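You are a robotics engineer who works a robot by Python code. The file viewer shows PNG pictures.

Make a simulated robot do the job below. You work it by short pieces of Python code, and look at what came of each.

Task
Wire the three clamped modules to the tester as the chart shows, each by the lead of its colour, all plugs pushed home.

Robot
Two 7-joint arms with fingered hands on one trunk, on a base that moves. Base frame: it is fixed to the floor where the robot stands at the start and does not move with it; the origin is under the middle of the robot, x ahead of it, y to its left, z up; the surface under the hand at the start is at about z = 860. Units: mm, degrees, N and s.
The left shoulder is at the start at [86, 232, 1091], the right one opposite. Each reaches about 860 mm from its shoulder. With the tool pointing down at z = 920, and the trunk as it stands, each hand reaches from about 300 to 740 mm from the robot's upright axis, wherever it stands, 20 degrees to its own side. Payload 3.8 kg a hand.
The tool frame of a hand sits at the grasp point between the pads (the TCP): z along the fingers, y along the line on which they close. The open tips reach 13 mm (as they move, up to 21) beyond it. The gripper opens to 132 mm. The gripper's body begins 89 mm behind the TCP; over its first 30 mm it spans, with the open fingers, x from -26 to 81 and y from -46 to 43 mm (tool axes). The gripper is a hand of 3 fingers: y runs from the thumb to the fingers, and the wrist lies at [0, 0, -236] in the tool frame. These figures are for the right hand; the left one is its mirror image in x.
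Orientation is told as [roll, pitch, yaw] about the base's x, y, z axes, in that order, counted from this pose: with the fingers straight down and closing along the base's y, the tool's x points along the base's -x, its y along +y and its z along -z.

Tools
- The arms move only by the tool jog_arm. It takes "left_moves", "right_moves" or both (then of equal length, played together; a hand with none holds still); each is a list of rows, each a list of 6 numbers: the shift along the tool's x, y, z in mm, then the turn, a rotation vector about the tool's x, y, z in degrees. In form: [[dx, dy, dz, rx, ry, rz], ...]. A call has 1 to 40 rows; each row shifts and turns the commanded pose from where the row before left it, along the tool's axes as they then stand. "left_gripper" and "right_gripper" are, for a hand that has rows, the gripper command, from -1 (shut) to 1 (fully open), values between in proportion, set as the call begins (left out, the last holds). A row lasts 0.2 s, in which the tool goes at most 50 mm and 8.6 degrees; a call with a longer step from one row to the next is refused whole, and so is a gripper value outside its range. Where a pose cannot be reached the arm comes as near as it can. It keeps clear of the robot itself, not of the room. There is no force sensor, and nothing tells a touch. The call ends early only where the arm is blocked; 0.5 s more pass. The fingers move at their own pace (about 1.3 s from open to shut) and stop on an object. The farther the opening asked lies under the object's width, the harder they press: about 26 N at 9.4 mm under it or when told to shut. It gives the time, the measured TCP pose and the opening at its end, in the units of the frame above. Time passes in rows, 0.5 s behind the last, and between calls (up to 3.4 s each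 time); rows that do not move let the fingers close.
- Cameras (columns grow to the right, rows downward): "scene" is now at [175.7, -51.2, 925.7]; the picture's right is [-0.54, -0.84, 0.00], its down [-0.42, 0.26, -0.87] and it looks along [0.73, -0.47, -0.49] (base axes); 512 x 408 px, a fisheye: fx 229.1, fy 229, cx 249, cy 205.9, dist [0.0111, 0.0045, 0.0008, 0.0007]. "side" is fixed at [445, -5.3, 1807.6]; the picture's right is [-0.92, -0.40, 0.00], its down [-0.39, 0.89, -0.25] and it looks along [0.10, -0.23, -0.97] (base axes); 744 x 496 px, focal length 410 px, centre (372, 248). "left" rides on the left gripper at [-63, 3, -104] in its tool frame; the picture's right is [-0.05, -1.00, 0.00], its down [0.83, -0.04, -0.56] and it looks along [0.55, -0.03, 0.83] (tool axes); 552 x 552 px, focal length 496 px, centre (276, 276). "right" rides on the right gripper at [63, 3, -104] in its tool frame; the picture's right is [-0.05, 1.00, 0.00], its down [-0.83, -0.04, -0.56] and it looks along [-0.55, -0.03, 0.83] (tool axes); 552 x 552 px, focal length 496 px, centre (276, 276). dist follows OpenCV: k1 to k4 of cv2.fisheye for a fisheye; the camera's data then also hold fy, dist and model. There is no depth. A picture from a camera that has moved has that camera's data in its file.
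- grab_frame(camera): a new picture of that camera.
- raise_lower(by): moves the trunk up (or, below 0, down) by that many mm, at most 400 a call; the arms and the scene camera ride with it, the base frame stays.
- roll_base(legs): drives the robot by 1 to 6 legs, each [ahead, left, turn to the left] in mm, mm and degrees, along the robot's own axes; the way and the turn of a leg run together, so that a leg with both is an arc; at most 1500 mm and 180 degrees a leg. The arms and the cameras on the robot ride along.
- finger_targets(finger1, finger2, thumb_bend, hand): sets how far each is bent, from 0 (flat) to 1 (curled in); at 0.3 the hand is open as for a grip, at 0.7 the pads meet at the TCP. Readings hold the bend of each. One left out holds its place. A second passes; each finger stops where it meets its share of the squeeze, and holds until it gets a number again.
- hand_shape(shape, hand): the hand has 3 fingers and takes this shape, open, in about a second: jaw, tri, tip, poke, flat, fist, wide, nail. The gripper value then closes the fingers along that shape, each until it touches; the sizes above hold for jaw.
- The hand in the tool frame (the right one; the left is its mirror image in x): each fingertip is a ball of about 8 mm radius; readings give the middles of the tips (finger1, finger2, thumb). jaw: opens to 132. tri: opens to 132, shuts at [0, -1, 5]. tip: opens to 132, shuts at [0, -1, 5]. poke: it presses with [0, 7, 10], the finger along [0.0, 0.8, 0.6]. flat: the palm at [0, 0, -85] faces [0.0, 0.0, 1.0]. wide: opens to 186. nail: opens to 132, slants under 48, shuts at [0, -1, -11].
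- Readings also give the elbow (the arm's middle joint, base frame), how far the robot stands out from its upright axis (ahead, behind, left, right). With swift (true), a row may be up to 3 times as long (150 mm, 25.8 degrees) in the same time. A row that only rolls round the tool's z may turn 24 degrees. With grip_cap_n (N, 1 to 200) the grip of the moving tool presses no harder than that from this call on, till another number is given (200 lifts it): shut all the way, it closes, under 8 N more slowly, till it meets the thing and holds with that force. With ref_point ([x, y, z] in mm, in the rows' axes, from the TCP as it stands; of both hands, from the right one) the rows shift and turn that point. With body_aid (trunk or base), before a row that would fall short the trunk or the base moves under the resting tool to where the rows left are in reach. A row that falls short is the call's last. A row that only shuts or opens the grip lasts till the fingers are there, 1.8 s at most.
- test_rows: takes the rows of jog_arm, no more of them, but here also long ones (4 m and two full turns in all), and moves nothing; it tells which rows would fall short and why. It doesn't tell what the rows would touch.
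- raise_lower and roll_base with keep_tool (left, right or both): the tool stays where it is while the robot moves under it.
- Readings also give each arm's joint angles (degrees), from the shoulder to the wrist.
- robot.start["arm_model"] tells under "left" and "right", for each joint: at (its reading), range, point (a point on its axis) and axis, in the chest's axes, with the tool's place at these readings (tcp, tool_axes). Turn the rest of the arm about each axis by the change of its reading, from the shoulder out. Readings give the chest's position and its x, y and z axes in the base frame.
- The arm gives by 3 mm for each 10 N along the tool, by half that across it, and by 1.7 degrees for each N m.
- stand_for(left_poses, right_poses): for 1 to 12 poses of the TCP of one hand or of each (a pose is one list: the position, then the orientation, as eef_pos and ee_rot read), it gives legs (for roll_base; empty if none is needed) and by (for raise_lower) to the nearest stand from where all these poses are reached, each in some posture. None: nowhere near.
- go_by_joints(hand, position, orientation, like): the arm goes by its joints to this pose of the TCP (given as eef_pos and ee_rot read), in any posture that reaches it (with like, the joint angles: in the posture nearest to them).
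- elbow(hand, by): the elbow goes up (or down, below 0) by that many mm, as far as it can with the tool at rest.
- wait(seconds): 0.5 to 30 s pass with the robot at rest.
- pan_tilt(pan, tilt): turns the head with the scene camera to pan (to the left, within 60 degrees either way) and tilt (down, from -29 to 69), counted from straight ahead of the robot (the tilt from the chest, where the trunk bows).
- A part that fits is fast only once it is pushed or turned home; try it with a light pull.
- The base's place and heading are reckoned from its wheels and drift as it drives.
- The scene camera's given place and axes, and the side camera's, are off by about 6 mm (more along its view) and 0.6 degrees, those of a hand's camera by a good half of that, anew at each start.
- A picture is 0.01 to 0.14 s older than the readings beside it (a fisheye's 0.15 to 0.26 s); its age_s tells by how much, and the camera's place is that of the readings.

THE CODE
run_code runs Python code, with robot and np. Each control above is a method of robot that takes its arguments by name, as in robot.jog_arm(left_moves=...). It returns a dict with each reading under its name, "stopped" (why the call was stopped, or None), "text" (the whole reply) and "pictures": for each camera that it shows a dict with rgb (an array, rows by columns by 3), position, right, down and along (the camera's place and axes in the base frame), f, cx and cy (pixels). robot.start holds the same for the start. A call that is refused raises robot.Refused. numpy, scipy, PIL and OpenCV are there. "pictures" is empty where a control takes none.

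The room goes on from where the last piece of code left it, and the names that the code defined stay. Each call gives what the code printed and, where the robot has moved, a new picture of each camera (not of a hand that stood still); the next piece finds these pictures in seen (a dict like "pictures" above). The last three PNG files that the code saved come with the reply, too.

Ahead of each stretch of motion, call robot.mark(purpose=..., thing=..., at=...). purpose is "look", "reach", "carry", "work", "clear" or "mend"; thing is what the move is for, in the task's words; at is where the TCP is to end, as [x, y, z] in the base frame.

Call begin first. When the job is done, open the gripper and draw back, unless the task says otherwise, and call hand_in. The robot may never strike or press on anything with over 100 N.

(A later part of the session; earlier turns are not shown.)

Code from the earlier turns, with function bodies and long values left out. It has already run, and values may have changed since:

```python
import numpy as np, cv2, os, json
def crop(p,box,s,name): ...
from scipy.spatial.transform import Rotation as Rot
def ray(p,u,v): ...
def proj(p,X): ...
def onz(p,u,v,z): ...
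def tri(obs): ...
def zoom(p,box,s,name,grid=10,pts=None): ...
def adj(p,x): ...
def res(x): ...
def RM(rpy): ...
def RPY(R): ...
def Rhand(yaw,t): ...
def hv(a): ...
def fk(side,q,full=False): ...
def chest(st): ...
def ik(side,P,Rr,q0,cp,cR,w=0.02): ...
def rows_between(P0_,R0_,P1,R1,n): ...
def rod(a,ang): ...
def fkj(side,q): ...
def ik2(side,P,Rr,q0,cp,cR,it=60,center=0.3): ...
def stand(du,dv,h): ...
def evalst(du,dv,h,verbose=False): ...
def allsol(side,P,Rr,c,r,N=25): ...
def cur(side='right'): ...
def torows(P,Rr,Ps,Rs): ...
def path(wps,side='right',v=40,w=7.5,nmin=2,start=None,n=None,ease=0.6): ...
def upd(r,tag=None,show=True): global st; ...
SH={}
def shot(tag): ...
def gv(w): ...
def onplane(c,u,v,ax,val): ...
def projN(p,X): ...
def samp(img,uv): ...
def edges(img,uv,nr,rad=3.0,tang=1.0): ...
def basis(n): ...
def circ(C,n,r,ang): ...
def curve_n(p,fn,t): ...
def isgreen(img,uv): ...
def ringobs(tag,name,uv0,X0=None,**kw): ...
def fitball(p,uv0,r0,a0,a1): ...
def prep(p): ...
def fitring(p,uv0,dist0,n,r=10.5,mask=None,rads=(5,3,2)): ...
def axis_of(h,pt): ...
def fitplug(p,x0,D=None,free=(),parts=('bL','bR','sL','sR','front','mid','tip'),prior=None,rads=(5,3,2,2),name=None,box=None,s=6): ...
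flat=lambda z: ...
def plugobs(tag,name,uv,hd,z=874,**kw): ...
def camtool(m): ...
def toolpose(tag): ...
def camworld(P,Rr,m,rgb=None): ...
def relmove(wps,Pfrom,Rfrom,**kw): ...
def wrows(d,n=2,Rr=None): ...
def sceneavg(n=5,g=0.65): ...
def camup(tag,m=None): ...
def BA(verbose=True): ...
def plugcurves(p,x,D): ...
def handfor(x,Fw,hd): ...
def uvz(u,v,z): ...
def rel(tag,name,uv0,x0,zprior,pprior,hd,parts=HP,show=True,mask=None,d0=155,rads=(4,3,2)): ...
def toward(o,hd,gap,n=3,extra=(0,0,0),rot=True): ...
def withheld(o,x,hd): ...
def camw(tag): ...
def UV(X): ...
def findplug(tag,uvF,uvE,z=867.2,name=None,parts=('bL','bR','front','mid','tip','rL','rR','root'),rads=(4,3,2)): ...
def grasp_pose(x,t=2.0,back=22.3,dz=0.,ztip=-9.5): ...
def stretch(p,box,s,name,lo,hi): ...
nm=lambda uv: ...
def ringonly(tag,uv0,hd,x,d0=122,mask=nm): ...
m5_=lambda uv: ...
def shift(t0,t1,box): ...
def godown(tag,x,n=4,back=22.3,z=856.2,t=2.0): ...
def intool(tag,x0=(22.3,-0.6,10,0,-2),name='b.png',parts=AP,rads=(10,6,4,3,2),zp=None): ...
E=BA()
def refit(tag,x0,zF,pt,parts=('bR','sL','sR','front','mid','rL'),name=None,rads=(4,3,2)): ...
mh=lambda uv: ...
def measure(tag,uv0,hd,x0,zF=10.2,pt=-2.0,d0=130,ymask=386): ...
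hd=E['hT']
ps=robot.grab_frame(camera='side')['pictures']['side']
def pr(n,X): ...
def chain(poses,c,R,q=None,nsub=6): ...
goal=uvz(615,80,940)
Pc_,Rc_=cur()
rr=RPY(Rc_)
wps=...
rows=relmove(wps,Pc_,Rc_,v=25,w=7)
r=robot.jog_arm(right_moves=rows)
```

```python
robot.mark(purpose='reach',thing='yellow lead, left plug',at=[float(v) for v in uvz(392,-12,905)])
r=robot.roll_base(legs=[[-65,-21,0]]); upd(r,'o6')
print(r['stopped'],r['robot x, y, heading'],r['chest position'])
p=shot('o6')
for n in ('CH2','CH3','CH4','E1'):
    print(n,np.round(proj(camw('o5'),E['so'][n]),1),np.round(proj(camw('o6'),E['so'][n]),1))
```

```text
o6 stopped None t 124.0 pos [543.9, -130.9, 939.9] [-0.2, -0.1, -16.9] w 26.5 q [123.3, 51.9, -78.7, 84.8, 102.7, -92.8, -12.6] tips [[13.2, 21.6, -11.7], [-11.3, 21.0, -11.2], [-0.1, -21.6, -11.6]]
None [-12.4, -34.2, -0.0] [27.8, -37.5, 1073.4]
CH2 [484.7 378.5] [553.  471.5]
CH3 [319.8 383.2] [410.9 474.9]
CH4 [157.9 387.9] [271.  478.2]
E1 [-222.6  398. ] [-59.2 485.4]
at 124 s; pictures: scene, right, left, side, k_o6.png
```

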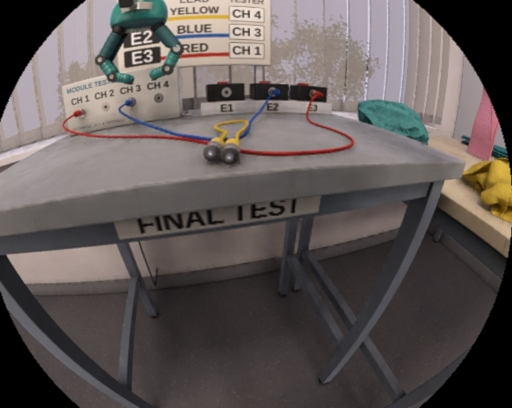

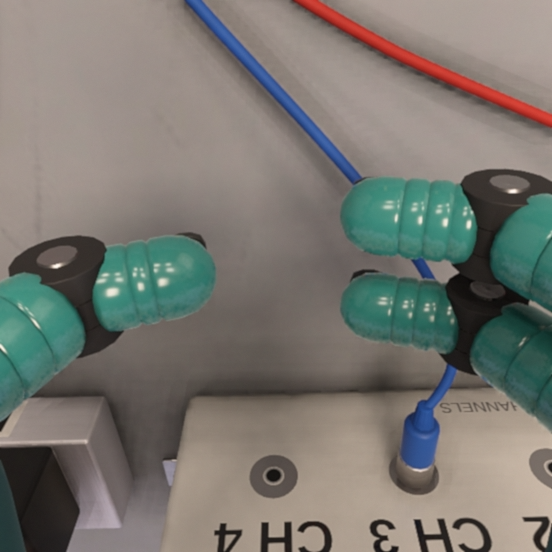

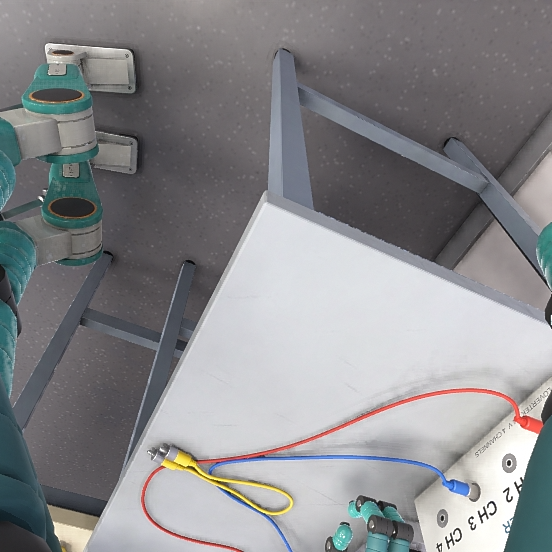

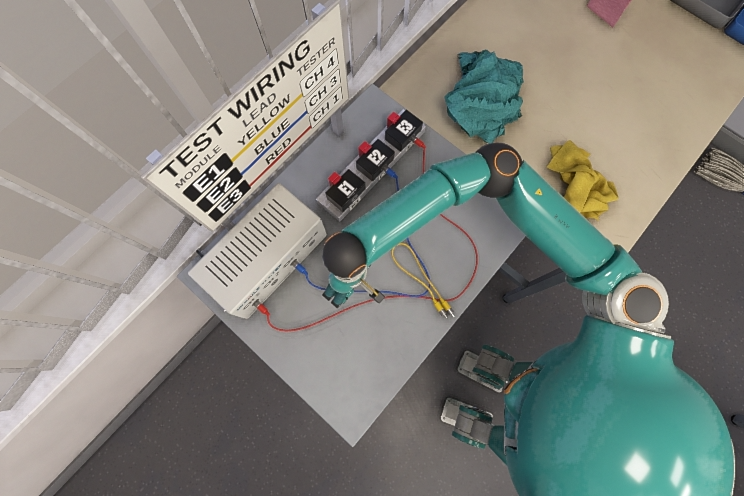

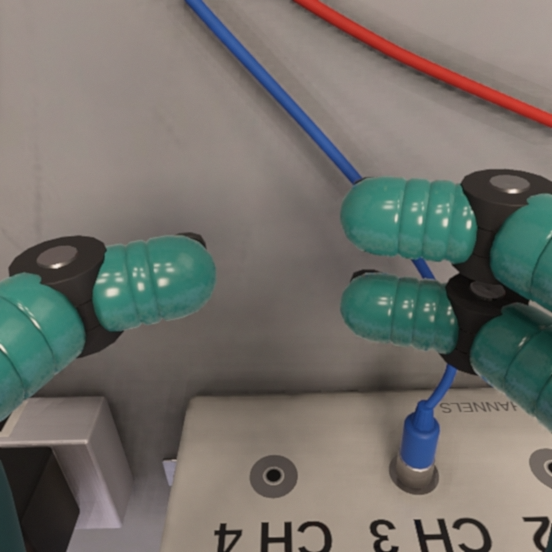

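```python
Pc_,Rc_=cur()
hov=list(uvz(383,-14,912))+[0,0,-34]
rows=relmove([list(uvz(465,8,930))+[0,0,-26],hov],Pc_,Rc_,v=30,w=7)
print(np.round(rows,1))
t=robot.test_rows(right_moves=rows); print(t['text'][:200])
r=robot.jog_arm(right_moves=rows,right_gripper=gv(80)); upd(r,'y1')
p=shot('y1')
zoom(p,(0,0,300,300),3,'a.png',grid=20)
```

```text
[[ 16.6  -6.1   1.   -0.1   0.    1.6]
 [ 25.4  -9.7   2.3  -0.1   0.    2.5]
 [ 29.5 -12.    3.7  -0.1   0.    2.9]
 [ 28.9 -12.9   4.4  -0.    0.    2.9]
 [ 28.5 -13.3   5.9   0.    0.    3. ]
 [ 23.8 -11.8   6.2   0.    0.    2.5]
 [ 15.2  -8.    4.4   0.    0.    1.6]]
every row is in reach
right fingertips at the last pose, as now bent (base frame): [[363.0, -106.0, 923.0], [383.0, -119.0, 923.0], [349.0, -148.0, 924.0]]
y1 stopped None t 125.8 pos [363.4, -131.5, 910.6] [0.2, -0.1, -34.1] w 79.4 q [123.3, 63.0, -78.0, 128.4, 104.3, -84.7, 36.3] tips [[12.3, 48.2, 4.6], [-12.0, 47.7, 5.0], [0.1, -49.0, 4.0]]
at 126 s; pictures: scene, right, side, k_y1.png, a.png
```

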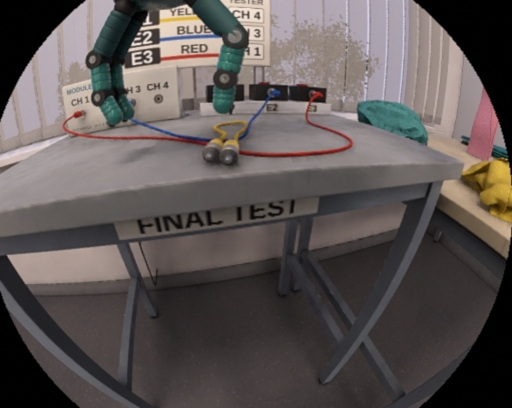

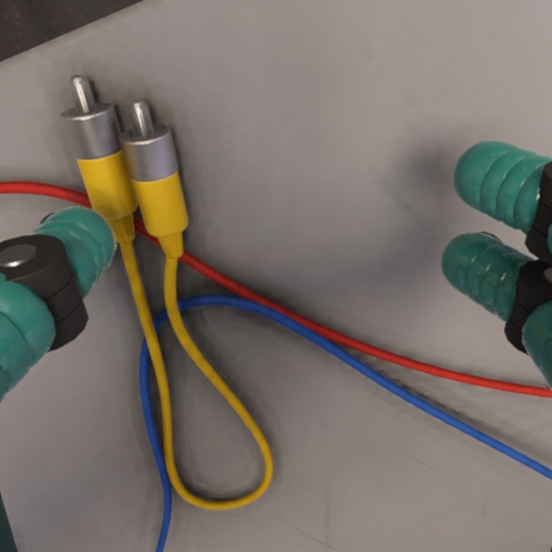

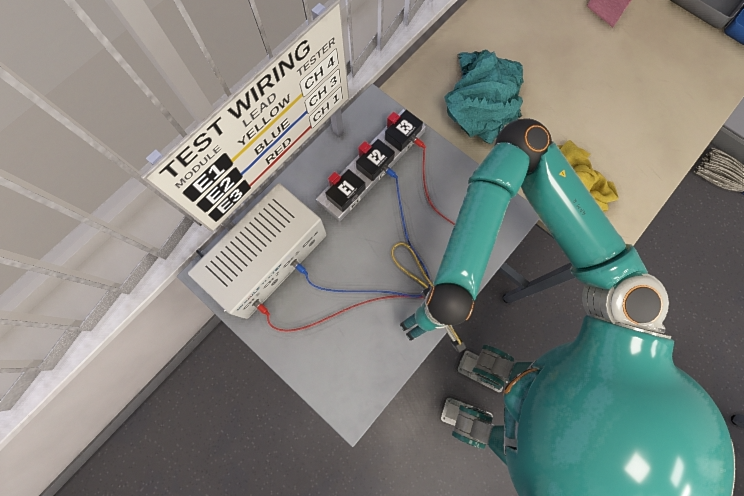

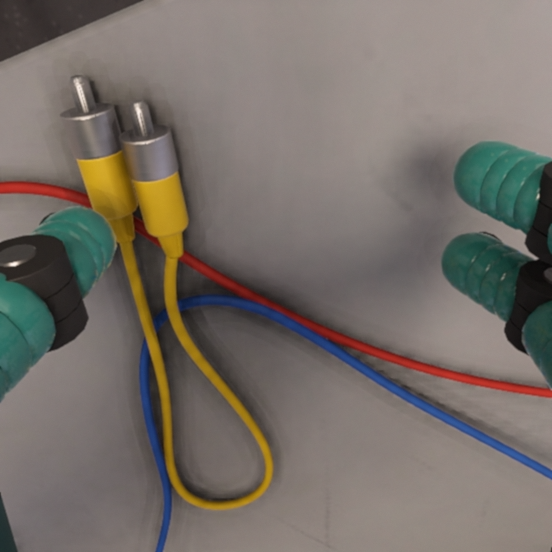

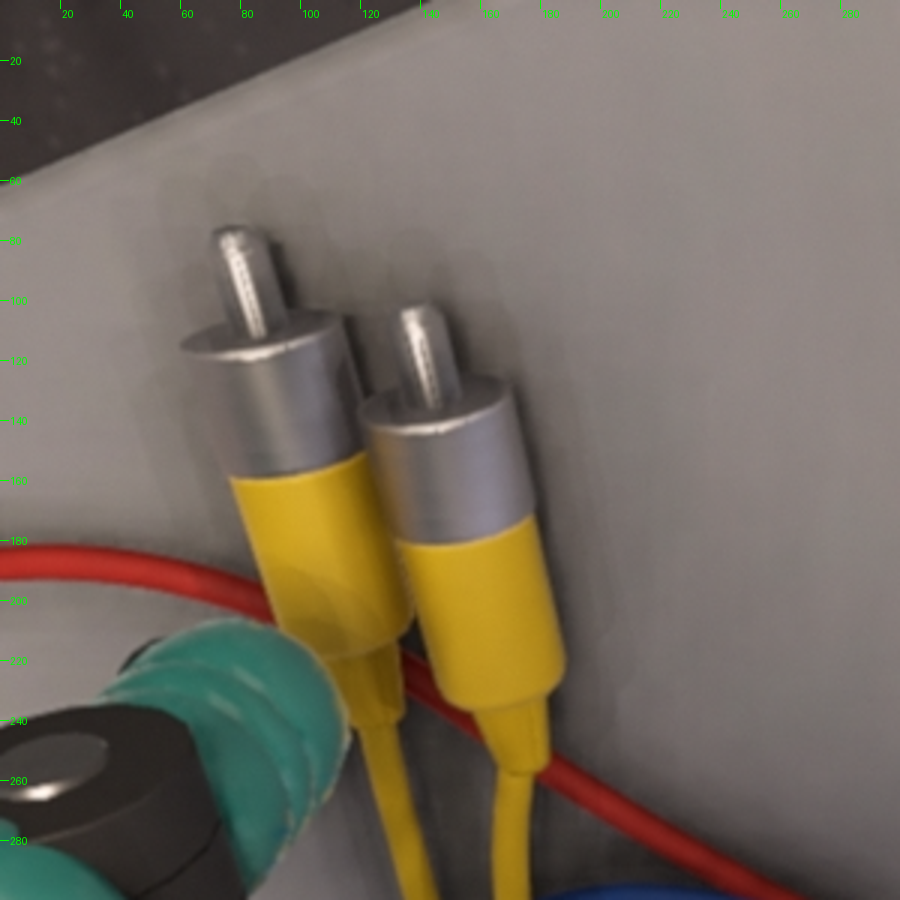

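```python
c_=camw('y1')
pts={'LF':(145,134,867.2),'LE':(174,254,867.5),'Ltip':(140,102,867.2),'RF':(87,112,867.2),'RE':(125,238,867.5),'Rtip':(78,76,867.2),
 'Lc1':(170,290,866),'Lc2':(178,325,867),'Lc3':(215,378,863),'Rc1':(133,272,866),'Rc2':(145,315,867),'Rc3':(160,370,866),
 'red0':(10,187,862.5),'red1':(70,195,862.5),'red2':(140,226,862.5),'red3':(190,262,862.5),'red4':(260,300,862.5),'red5':(400,360,862.5),
 'blue1':(160,320,862.5),'blue2':(200,300,862.5),'blue3':(260,310,862.5),'edge1':(0,62,860.3),'edge2':(140,0,860.3)}
Q={}
for k,(a,b,z) in pts.items():
    Q[k]=onz(c_,a,b,z); print(k,np.round(UV(Q[k]),1))
for n in 'LR':
    d=Q[n+'F']-Q[n+'E']; print(n,np.linalg.norm(d),np.degrees(np.arctan2(d[1],d[0])))
aL=(Q['LF']-Q['LE']); aL[2]=0; aL/=np.linalg.norm(aL); nL=np.array([-aL[1],aL[0],0])
for k in Q: d=Q[k]-Q['LF']; print(k,'s',round(-d@aL,1),'right',round(d@nL,1))
```

```text
LF [362.6 -46.7 867.2]
LE [402.7 -56.8 867.5]
Ltip [353.9 -43.7 867.2]
RF [351.3 -59.4 867.2]
RE [391.6 -69.4 867.5]
Rtip [341.9 -56.5 867.2]
Lc1 [416.7 -65.5 866. ]
Lc2 [431.7 -69.4 867. ]
Lc3 [465.6 -69.3 863. ]
Rc1 [405.3 -74.3 866. ]
Rc2 [423.2 -78.8 867. ]
Rc3 [451.2 -87.  866. ]
red0 [364.4 -97.7 862.5]
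red1 [373.4 -80.9 862.5]
red2 [391.2 -64.9 862.5]
red3 [410.1 -55.  862.5]
red4 [434.2 -37.4 862.5]
red5 [482.2   5.9 862.5]
blue1 [430.2 -77.1 862.5]
blue2 [426.6 -58.6 862.5]
blue3 [438.6 -39.1 862.5]
edge1 [331.6 -78.3 860.3]
edge2 [331.2 -33.3 860.3]
L 41.35662337392182 148.2082388672241
R 41.50712216076836 148.35258994472767
LF s 0.0 right 0.0
LE s 41.4 right -0.0
Ltip s -9.2 right -0.8
RF s -7.9 right 15.1
RE s 33.6 right 15.0
Rtip s -17.7 right 14.5
Lc1 s 57.0 right 5.0
Lc2 s 72.6 right 5.1
Lc3 s 105.4 right -3.2
Rc1 s 48.1 right 16.3
Rc2 s 66.6 right 16.4
Rc3 s 95.8 right 17.5
red0 s 14.2 right 49.0
red1 s 18.8 right 30.6
red2 s 32.2 right 10.6
red3 s 48.1 right -3.5
red4 s 67.2 right -26.4
red5 s 103.2 right -80.2
blue1 s 73.0 right 13.0
blue2 s 65.0 right -4.0
blue3 s 71.9 right -25.9
edge1 s -22.3 right 38.2
edge2 s -33.7 right -5.4
at 126 s; pictures: none, as the robot has not moved
```

```python
def Lf(s,left,z): 
    X=Q['LF']-aL*s-nL*left; X=X.copy(); X[2]=z; return X
th=np.array([0.1,-49.0,4.2])
Pa,Ra=toolpose('y1'); ra=RPY(Ra); print(Pa,ra)
def hand_for_ball(B,yaw,roll=1.5):
    Rr_=RM([0,0,yaw])@Rot.from_euler('x',-roll,degrees=True).as_matrix()
    return list(B-Rr_@th)+list(RPY(Rr_)),Rr_
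w1,R1_=hand_for_ball(Lf(40.5,-9,886),-34)
w2,_=hand_for_ball(Lf(40.5,-9,873.0),-34)
print(w1,w2,'finger',w2[:3]+R1_@np.array([12,48,5.]),w2[:3]+R1_@np.array([-12,48,5.]))
print(np.round(proj(c_,Lf(40.5,-9,867.5))))
```

```text
[ 363.91 -130.42  911.51] [  0.33  -0.16 -33.99]
[np.float64(388.304198351315), np.float64(-143.24573467566896), np.float64(891.4812312319831), np.float64(1.499999999999999), np.float64(1.2722218725854067e-14), np.float64(-34.00000000000001)] [np.float64(388.304198351315), np.float64(-143.24573467566896), np.float64(878.4812312319831), np.float64(1.499999999999999), np.float64(1.2722218725854067e-14), np.float64(-34.00000000000001)] finger [405.26 -96.65 874.74] [ 425.16 -110.07  874.74]
[147. 254.]
at 126 s; pictures: none, as the robot has not moved
```

```python
robot.mark(purpose='reach',thing='gap between the yellow plugs, to part them',at=[float(v) for v in w2[:3]])
w1,_=hand_for_ball(Lf(40.5,-9,884),-34)
rows=relmove([w1,w2],Pa,Ra,n=5)
print(np.round(rows,1))
r=robot.jog_arm(right_moves=rows); upd(r,'y2')
p=shot('y2')
Pa,Ra=toolpose('y2'); d=Pa+Ra@th-Q['LF']; print('ball s,right,z',-d@aL,d@nL,(Pa+Ra@th)[2])
zoom(p,(0,60,300,360),3,'a.png',grid=20)
```

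```text
[[ -8.6   0.9   2.8  -0.4   0.    0. ]
 [-10.8   1.1   6.   -0.5   0.1   0. ]
 [ -6.9   0.6   8.4  -0.3   0.    0. ]
 [ -1.   -0.1   8.8  -0.    0.    0. ]
 [ -0.   -0.2   7.1   0.    0.    0. ]]
y2 stopped None t 127.2 pos [385.6, -142.9, 878.0] [0.8, 0.1, -33.9] w 79.4 q [118.4, 64.1, -79.9, 126.2, 98.8, -82.4, 31.8] tips [[12.3, 48.2, 4.6], [-12.0, 47.7, 5.0], [0.1, -49.0, 4.0]]
ball s,right,z 38.04725862238899 9.325106528258898 873.875182076575
at 127 s; pictures: scene, right, side, k_y2.png, a.png
```

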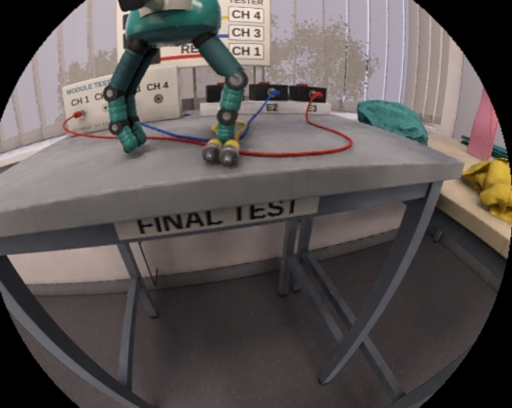

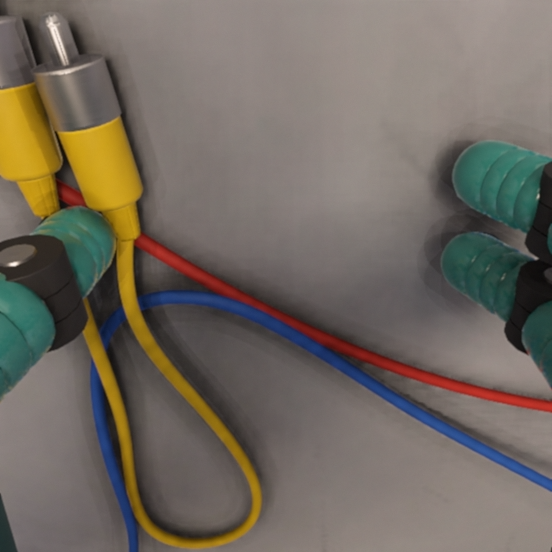

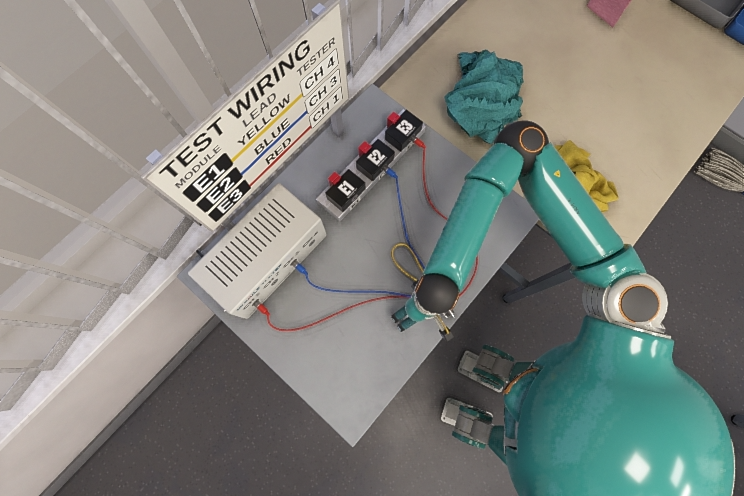

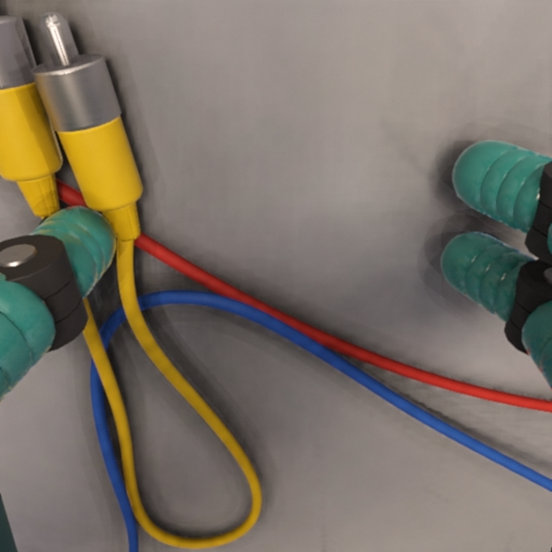

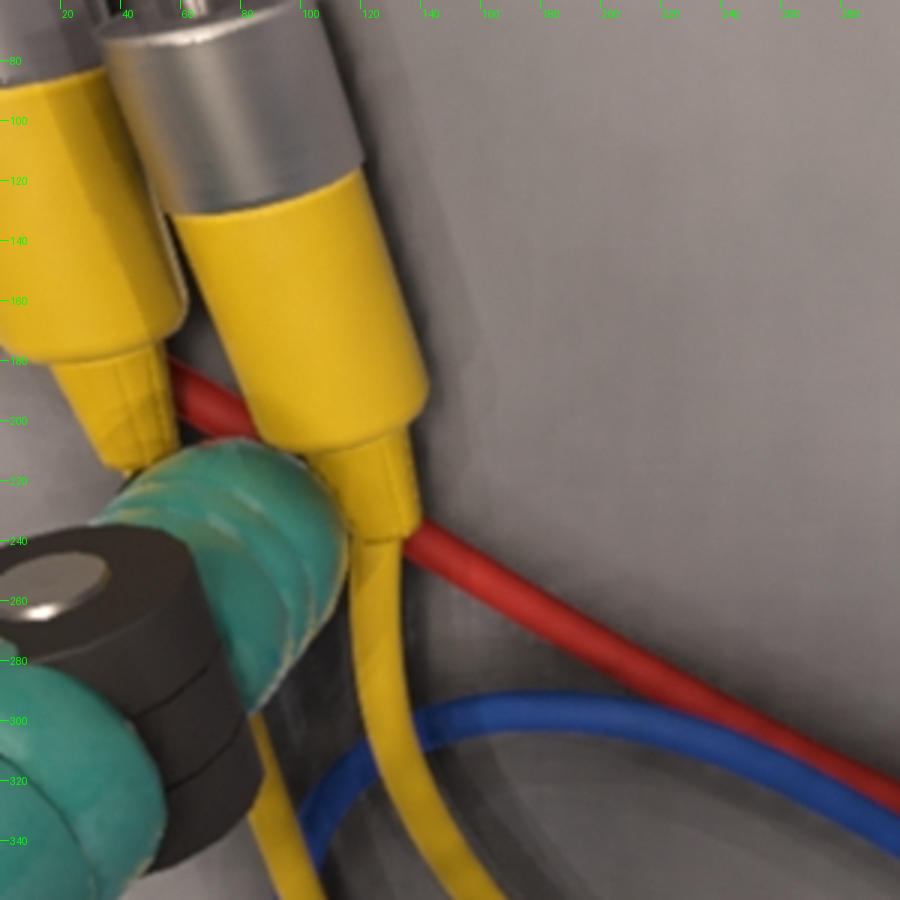

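```python
def arc(phi0,phi1,L,n,dz):
    out=[]
    for i in range(n):
        ph=np.radians(phi0+(phi1-phi0)*(i+0.5)/n)
        d=(-nL*np.cos(ph)+aL*np.sin(ph))*L/n+np.array([0,0,dz[i]])
        out.append(d)
    return out
ds=arc(0,38,32,6,[0,0,-0.5,-1,-1,-0.5])
Pa,Ra=toolpose('y2')
robot.mark(purpose='work',thing='part the two yellow plugs: swing the left one aside',at=[float(v) for v in Pa+sum(ds)])
rows=[list(Ra.T@d)+[0,0,0] for d in ds]
r=robot.jog_arm(right_moves=rows); upd(r,'y3')
p=shot('y3')
Pa,Ra=toolpose('y3'); d=Pa+Ra@th-Q['LF']; print('ball s,right,z',-d@aL,d@nL,(Pa+Ra@th)[2])
pl=robot.grab_frame(camera='left')['pictures']['left']; zoom(pl,(100,380,300,540),5,'a.png',grid=20)
```

```text
y3 stopped None t 128.8 pos [392.1, -111.7, 876.3] [0.8, 0.1, -33.9] w 79.4 q [118.9, 58.1, -80.0, 122.2, 98.1, -82.7, 33.9] tips [[12.3, 48.2, 4.6], [-12.0, 47.7, 5.0], [0.1, -49.0, 4.0]]
ball s,right,z 28.16163535112401 -20.59946788813252 871.0179396460128
at 129 s; pictures: scene, right, side, k_y3.png, a.png
```

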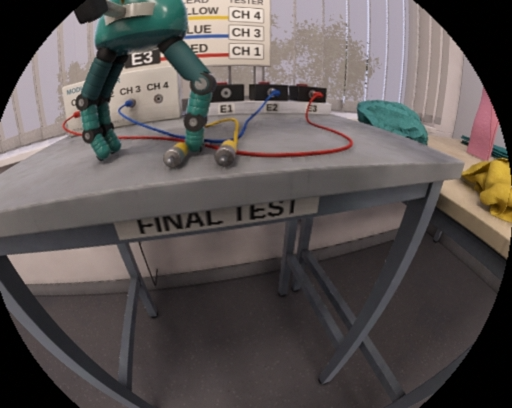

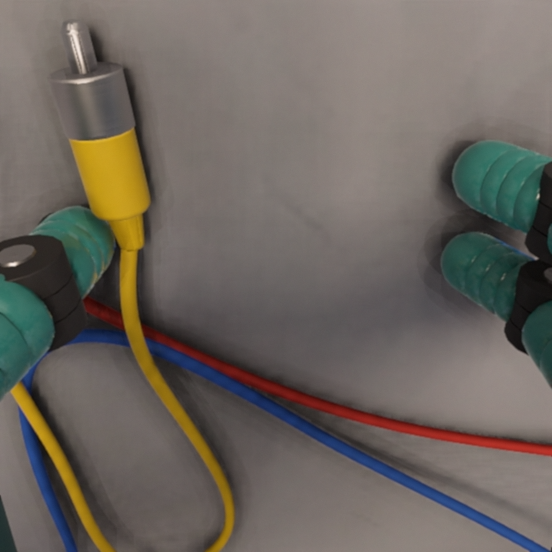

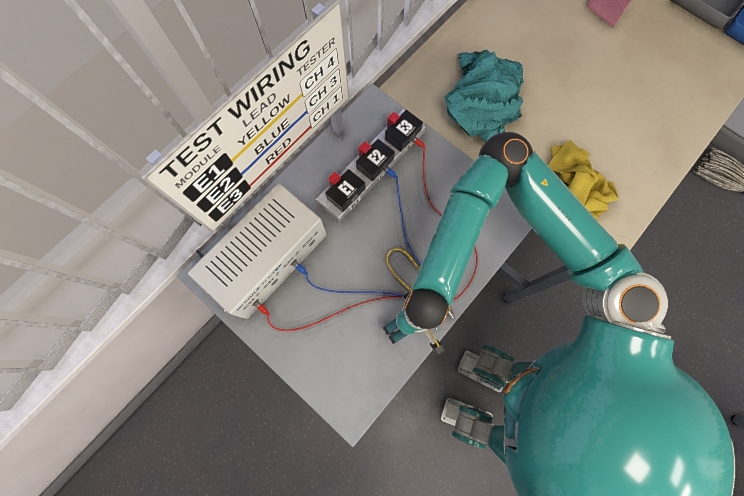

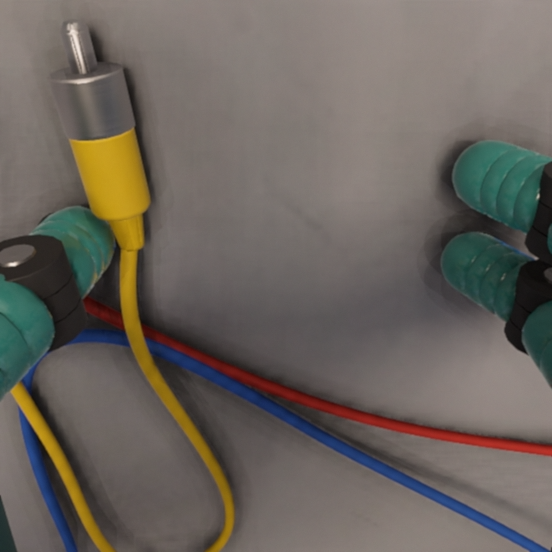

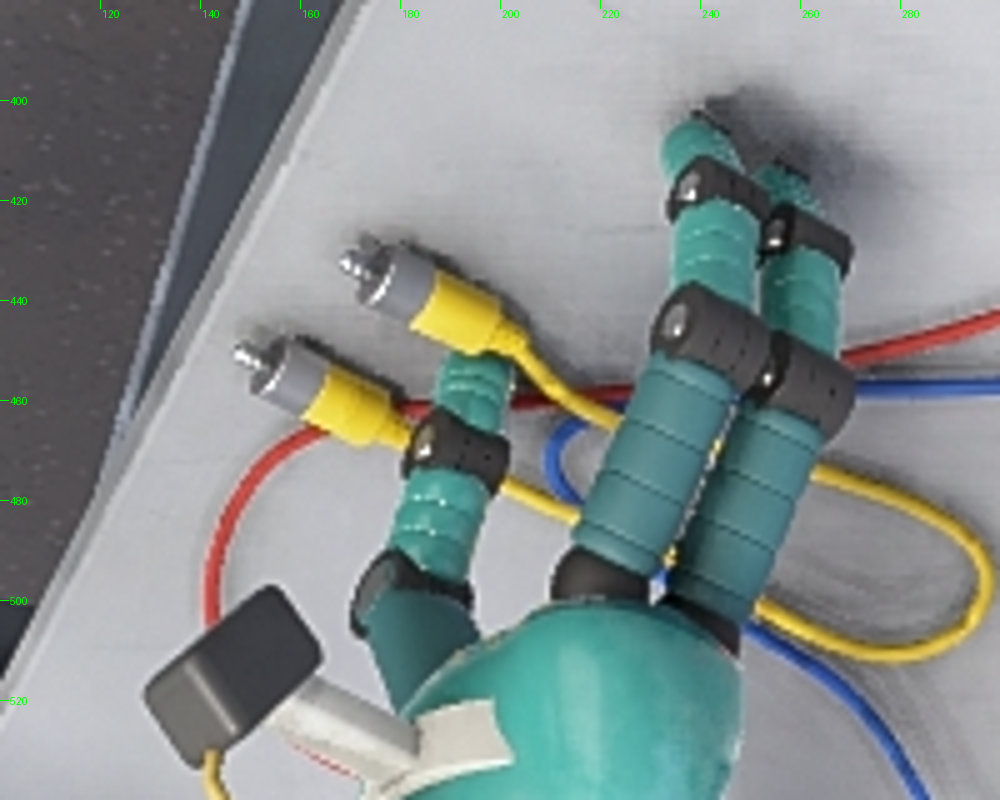

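```python
c_=camw('y3')
Q2={k:onz(c_,*v) for k,v in {'F':(87,72,867.2),'E':(132,247,867.2),'tip':(74,23,867.2),'c1':(130,300,863),'c2':(140,348,866),'red1':(95,308,862.2),'red2':(200,360,862.2)}.items()}
for k in Q2: d=Q2[k]-Q['LF']; print(k,np.round(UV(Q2[k]),1),'s',round(-d@aL,1),'right',round(d@nL,1))
d=Q2['F']-Q2['E']; print(np.linalg.norm(d),np.degrees(np.arctan2(d[1],d[0])))
for n,uv in [('L tip',(168,432)),('L end',(204,450)),('R tip',(147,450)),('R end',(182,468))]: pr(n,onz(pl,uv[0],uv[1],867.2))
```

```text
F [361.6 -12.3 867.2] s -9.3 right -33.2
E [402.1 -23.7 867.2] s 32.7 right -31.9
tip [352.8  -9.9 867.2] s -18.5 right -33.4
c1 [419.2 -34.7 863. ] s 52.0 right -25.5
c2 [434.1 -38.7 866. ] s 67.4 right -25.2
red1 [418.7 -45.9 862.2] s 54.3 right -14.4
red2 [447.6 -25.9 862.2] s 77.4 right -40.9
42.05558223532535 146.5084368648362
L tip [ 334.7 -108.6  867.2] uv [351.8  -1.7 867.2]
L end [ 377.1 -135.5  867.2] uv [400.5 -14.5 867.2]
R tip [ 310.6 -144.6  867.2] uv [339.9 -43.3 867.2]
R end [ 352.4 -173.8  867.2] uv [388.6 -58.4 867.2]
at 129 s; pictures: none, as the robot has not moved
```

```python
Pa,Ra=toolpose('y3')
ds=[-nL*k for k in (4,6,6,6,4)]
robot.mark(purpose='work',thing='roll the left yellow plug clear of its twin',at=[float(v) for v in Pa+sum(ds)])
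ds+= [nL*2+np.array([0,0,6.]),np.array([0,0,14.])]
rows=[list(Ra.T@d)+[0,0,0] for d in ds]
r=robot.jog_arm(right_moves=rows); upd(r,'y4')
p=shot('y4')
pl=robot.grab_frame(camera='left')['pictures']['left']; zoom(pl,(100,350,320,540),5,'a.png',grid=20)
```

```text
y4 stopped None t 130.6 pos [405.8, -91.7, 896.3] [1.0, 0.2, -34.0] w 79.4 q [121.7, 54.9, -79.6, 117.2, 100.8, -84.0, 32.7] tips [[12.3, 48.2, 4.6], [-12.0, 47.7, 5.0], [0.1, -49.0, 4.0]]
at 131 s; pictures: scene, right, side, k_y4.png, a.png
```

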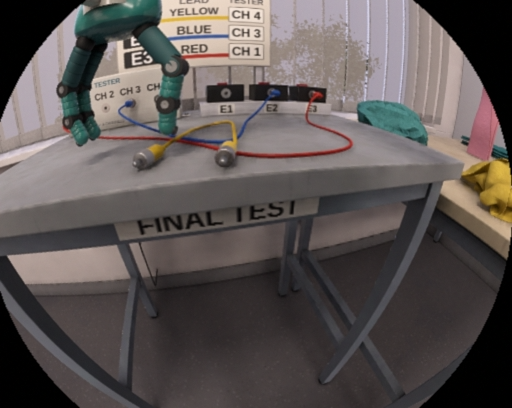

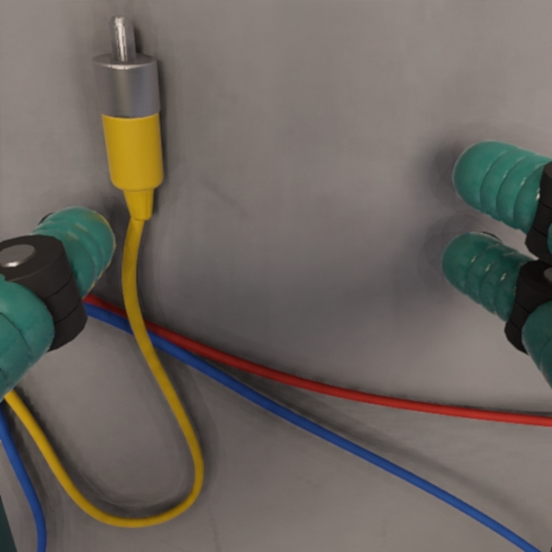

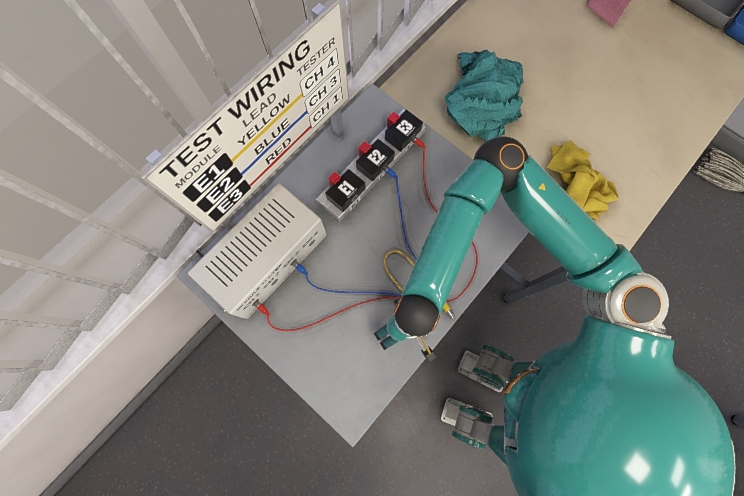

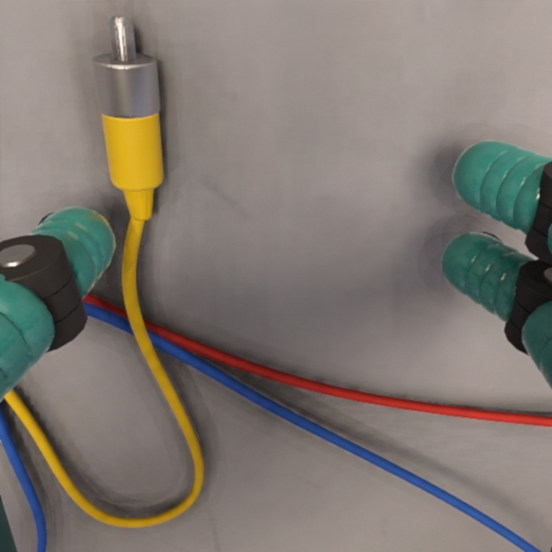

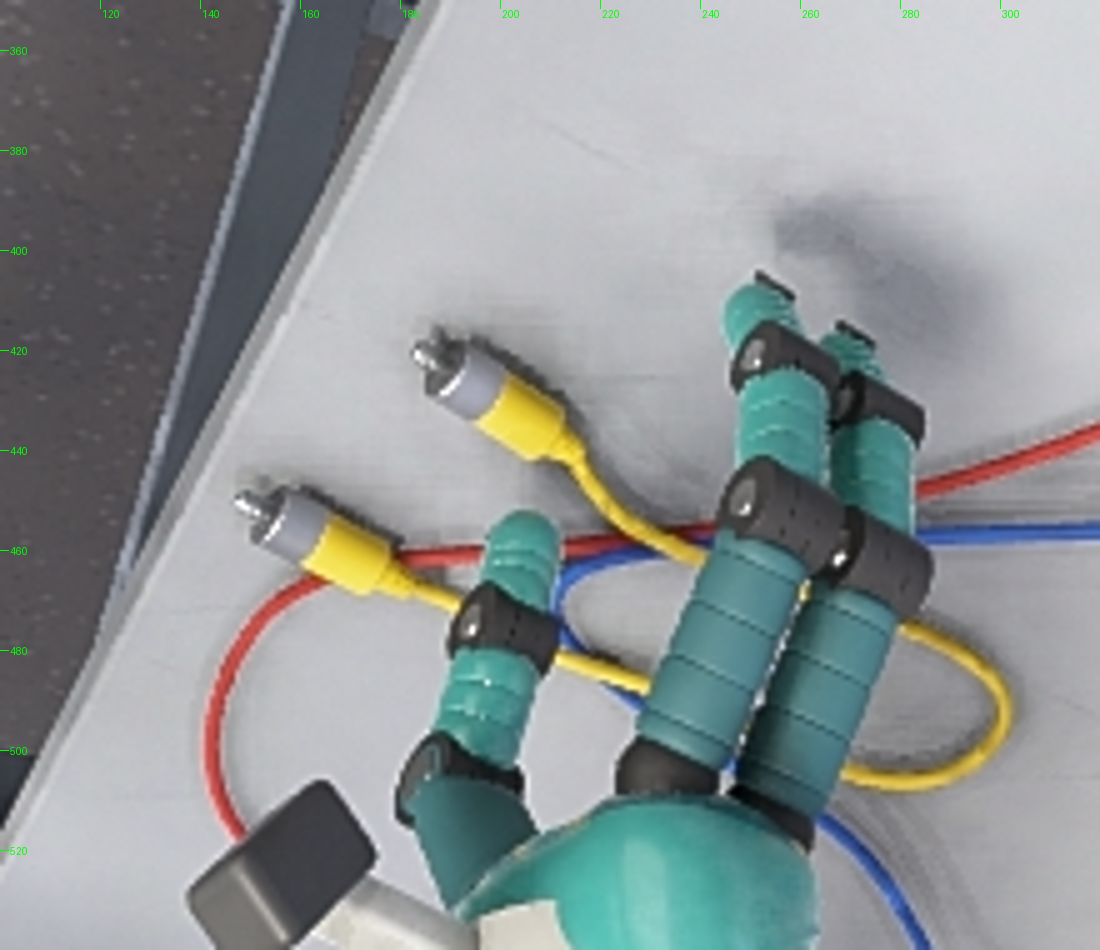

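```python
xy1=findplug('y4',(125,61),(142,217),name='a.png')
print(xy1,UV(np.array(xy1[:3])))
for n,uv in [('L tip',(184,420)),('L end',(215,442)),('R tip',(147.5,449.5)),('R end',(182,467.5))]: pr(n,onz(pl,uv[0],uv[1],867.2))
```

```text
y4 plug [356.05 -99.85 867.19 139.86   0.  ] uv [369.55  13.12 867.19] rms 0.68 len 42.1
[356.05 -99.85 867.19 139.86   0.  ] [369.55  13.12 867.19]
L tip [352.1 -85.6 867.2] uv [361.5  25.5 867.2]
L end [ 389.  -119.3  867.2] uv [406.8   4.6 867.2]
R tip [ 311.2 -143.7  867.2] uv [340.2 -42.3 867.2]
R end [ 352.4 -173.   867.2] uv [388.3 -57.7 867.2]
at 131 s; pictures: a.png
```

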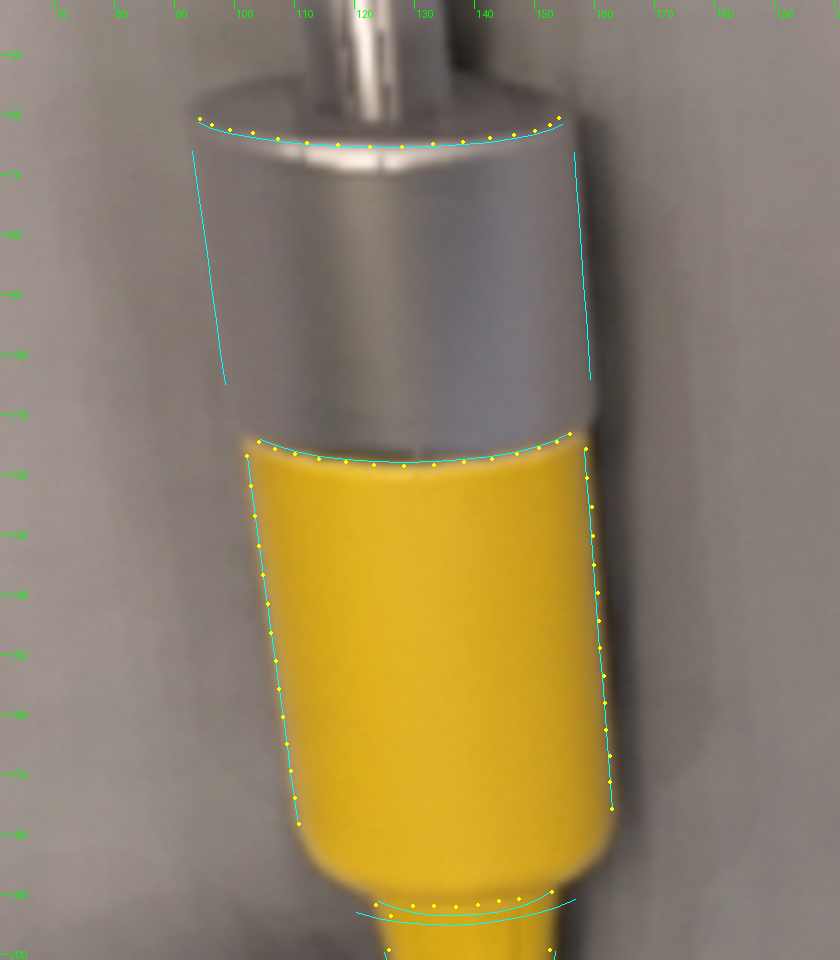

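```python
Pa,Ra=toolpose('y4'); ra=RPY(Ra)
G=np.array(xy1[:3])-hv(xy1[3])*22.3
hov=[G[0],G[1],886,0,-2,xy1[3]]
mid=[(Pa[0]+G[0])/2,(Pa[1]+G[1])/2,903,0.5,-1,(ra[2]+xy1[3])/2]
rows=relmove([mid,hov],Pa,Ra,v=30,w=8)
print(len(rows)); print(np.round(rows,1))
t=robot.test_rows(right_moves=rows); print(t['text'][:400])
```

```text
22
[[ 0.4 -1.  -1.   0.   0.  -4.6]
 [ 0.7 -1.4 -1.3  0.1  0.  -7.1]
 [ 1.1 -1.6 -1.3  0.   0.  -8.4]
 [ 1.3 -1.4 -1.1  0.   0.  -8.4]
 [ 1.5 -1.2 -0.9  0.   0.  -8.4]
 [ 1.6 -1.  -0.7 -0.   0.  -8.4]
 [ 1.8 -0.8 -0.5 -0.  -0.  -8.4]
 [ 1.9 -0.5 -0.3 -0.  -0.  -8.4]
 [ 1.9 -0.2 -0.2 -0.1 -0.  -8.4]
 [ 1.9  0.1 -0.1 -0.1 -0.  -8.4]
 [ 1.9  0.3 -0.1 -0.1 -0.  -8.4]
 [ 1.8  0.6  0.2 -0.1 -0.  -8.4]
 [ 1.7  0.9  0.6 -0.1 -0.  -8.4]
 [ 1.6  1.1  0.9 -0.1 -0.  -8.4]
 [ 1.4  1.3  1.2 -0.1 -0.1 -8.4]
 [ 1.2  1.5  1.5 -0.2 -0.1 -8.4]
 [ 1.   1.7  1.8 -0.2 -0.1 -8.4]
 [ 0.8  1.8  2.1 -0.2 -0.1 -8.3]
 [ 0.5  1.9  2.3 -0.2 -0.1 -8.3]
 [ 0.2  1.9  2.5 -0.2 -0.1 -8.3]
 [-0.   1.6  2.3 -0.2 -0.1 -7.1]
 [-0.1  1.   1.5 -0.1 -0.  -4.6]]
every row is in reach
right fingertips at the last pose, as now bent (base frame): [[350.0, -159.0, 880.0], [332.0, -143.0, 881.0], [404.0, -77.0, 882.0]]
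at 131 s; pictures: scene, side
```

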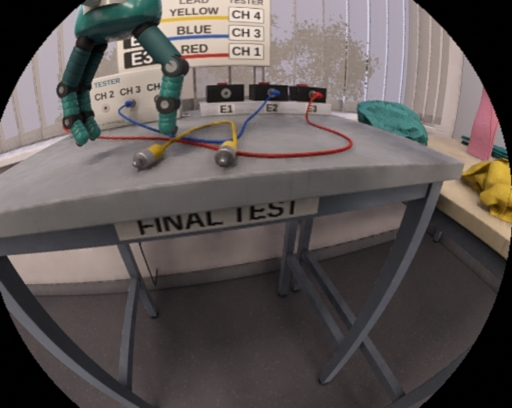

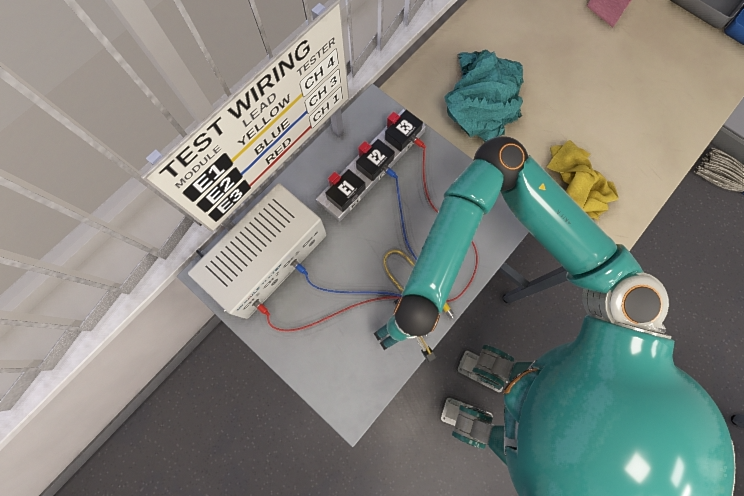

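```python
robot.mark(purpose='reach',thing='yellow lead, first plug',at=[float(G[0]),float(G[1]),857.0])
r=robot.jog_arm(right_moves=rows,right_gripper=gv(26)); upd(r,'y5')
p=shot('y5')
c_=camw('y5')
uF=proj(c_,np.array(xy1[:3])); uE=proj(c_,np.array(xy1[:3])-hv(xy1[3])*43)
print(uF,uE)
xy1=findplug('y5',uF,uE,name='a.png')
```

```text
y5 stopped None t 135.5 pos [372.8, -115.4, 885.8] [-0.1, -2.2, 139.7] w 25.1 q [110.8, 57.6, -68.7, 124.6, 98.4, -90.0, -137.5] tips [[12.0, 21.9, -9.0], [-12.0, 20.4, -11.0], [0.1, -22.5, -12.1]]
[279.14 273.65] [269.75 127.51]
y5 plug [354.2  -99.8  865.87 139.9   -0.03] uv [367.77  12.61 865.87] rms 0.52 len 43.0
at 135 s; pictures: scene, right, side, k_y5.png, a.png
```

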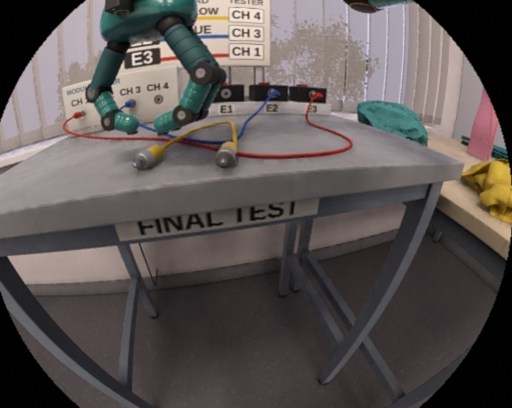

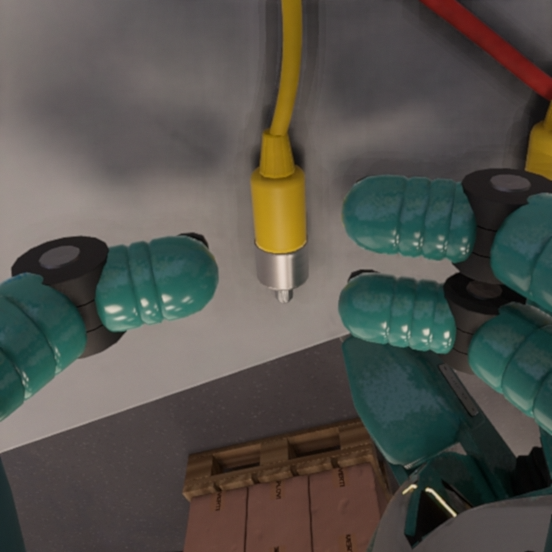

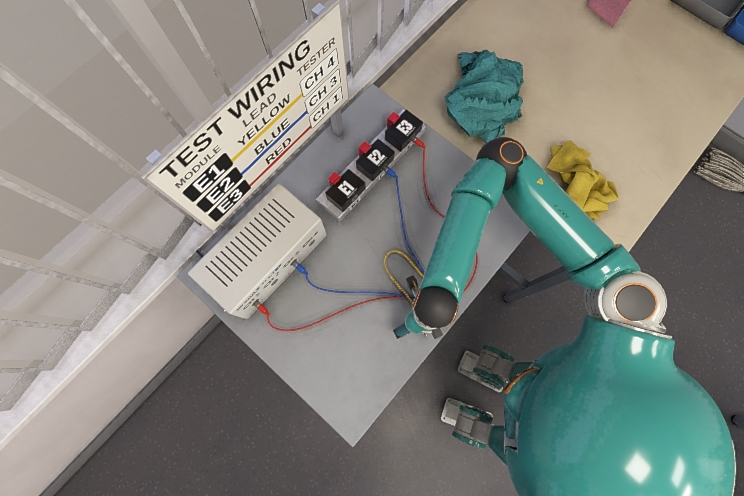

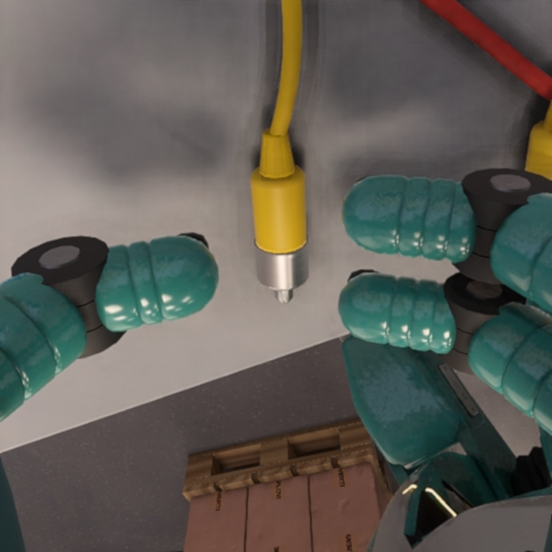

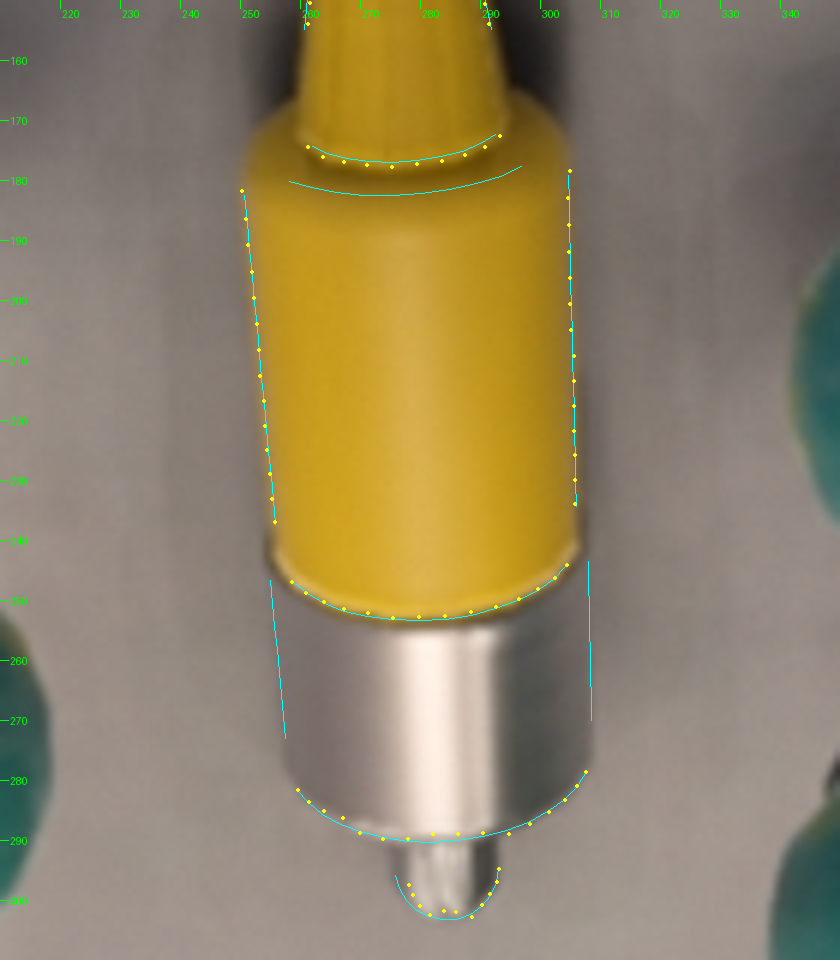

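```python
c_=camw('y5'); C_=np.array(c_['position']); F_=np.array(xy1[:3]); k_=(866.9-C_[2])/(F_[2]-C_[2])
xg=np.array(list(C_+(F_-C_)*k_)+[xy1[3],0]); print(xg)
rows=godown('y5',xg,n=5,back=22.5)
print(np.round(rows,1))
r=robot.jog_arm(right_moves=rows); upd(r,'y6')
p=shot('y6')
xt=intool('y6')
```

```text
[ 354.75 -100.29  866.9   139.9     0.  ]
[[-0.1  0.3  4.2 -0.   0.1 -0. ]
 [-0.1  0.4  6.7 -0.   0.1 -0. ]
 [ 0.2  0.1  7.4 -0.   0.  -0. ]
 [ 0.2  0.   6.7  0.   0.   0. ]
 [ 0.1  0.   4.2  0.   0.   0. ]]
y6 stopped None t 136.9 pos [370.7, -114.1, 856.2] [-0.2, -2.1, 139.6] w 25.3 q [107.8, 56.6, -70.7, 125.3, 94.0, -88.2, -136.7] tips [[12.4, 20.6, -11.1], [-12.0, 20.4, -11.0], [0.1, -22.5, -12.1]]
y6 in tool [21.96 -0.51  8.61  0.28 -2.55] rms 0.58 tcp z 856.2
at 137 s; pictures: scene, right, side, k_y6.png, b.png
```

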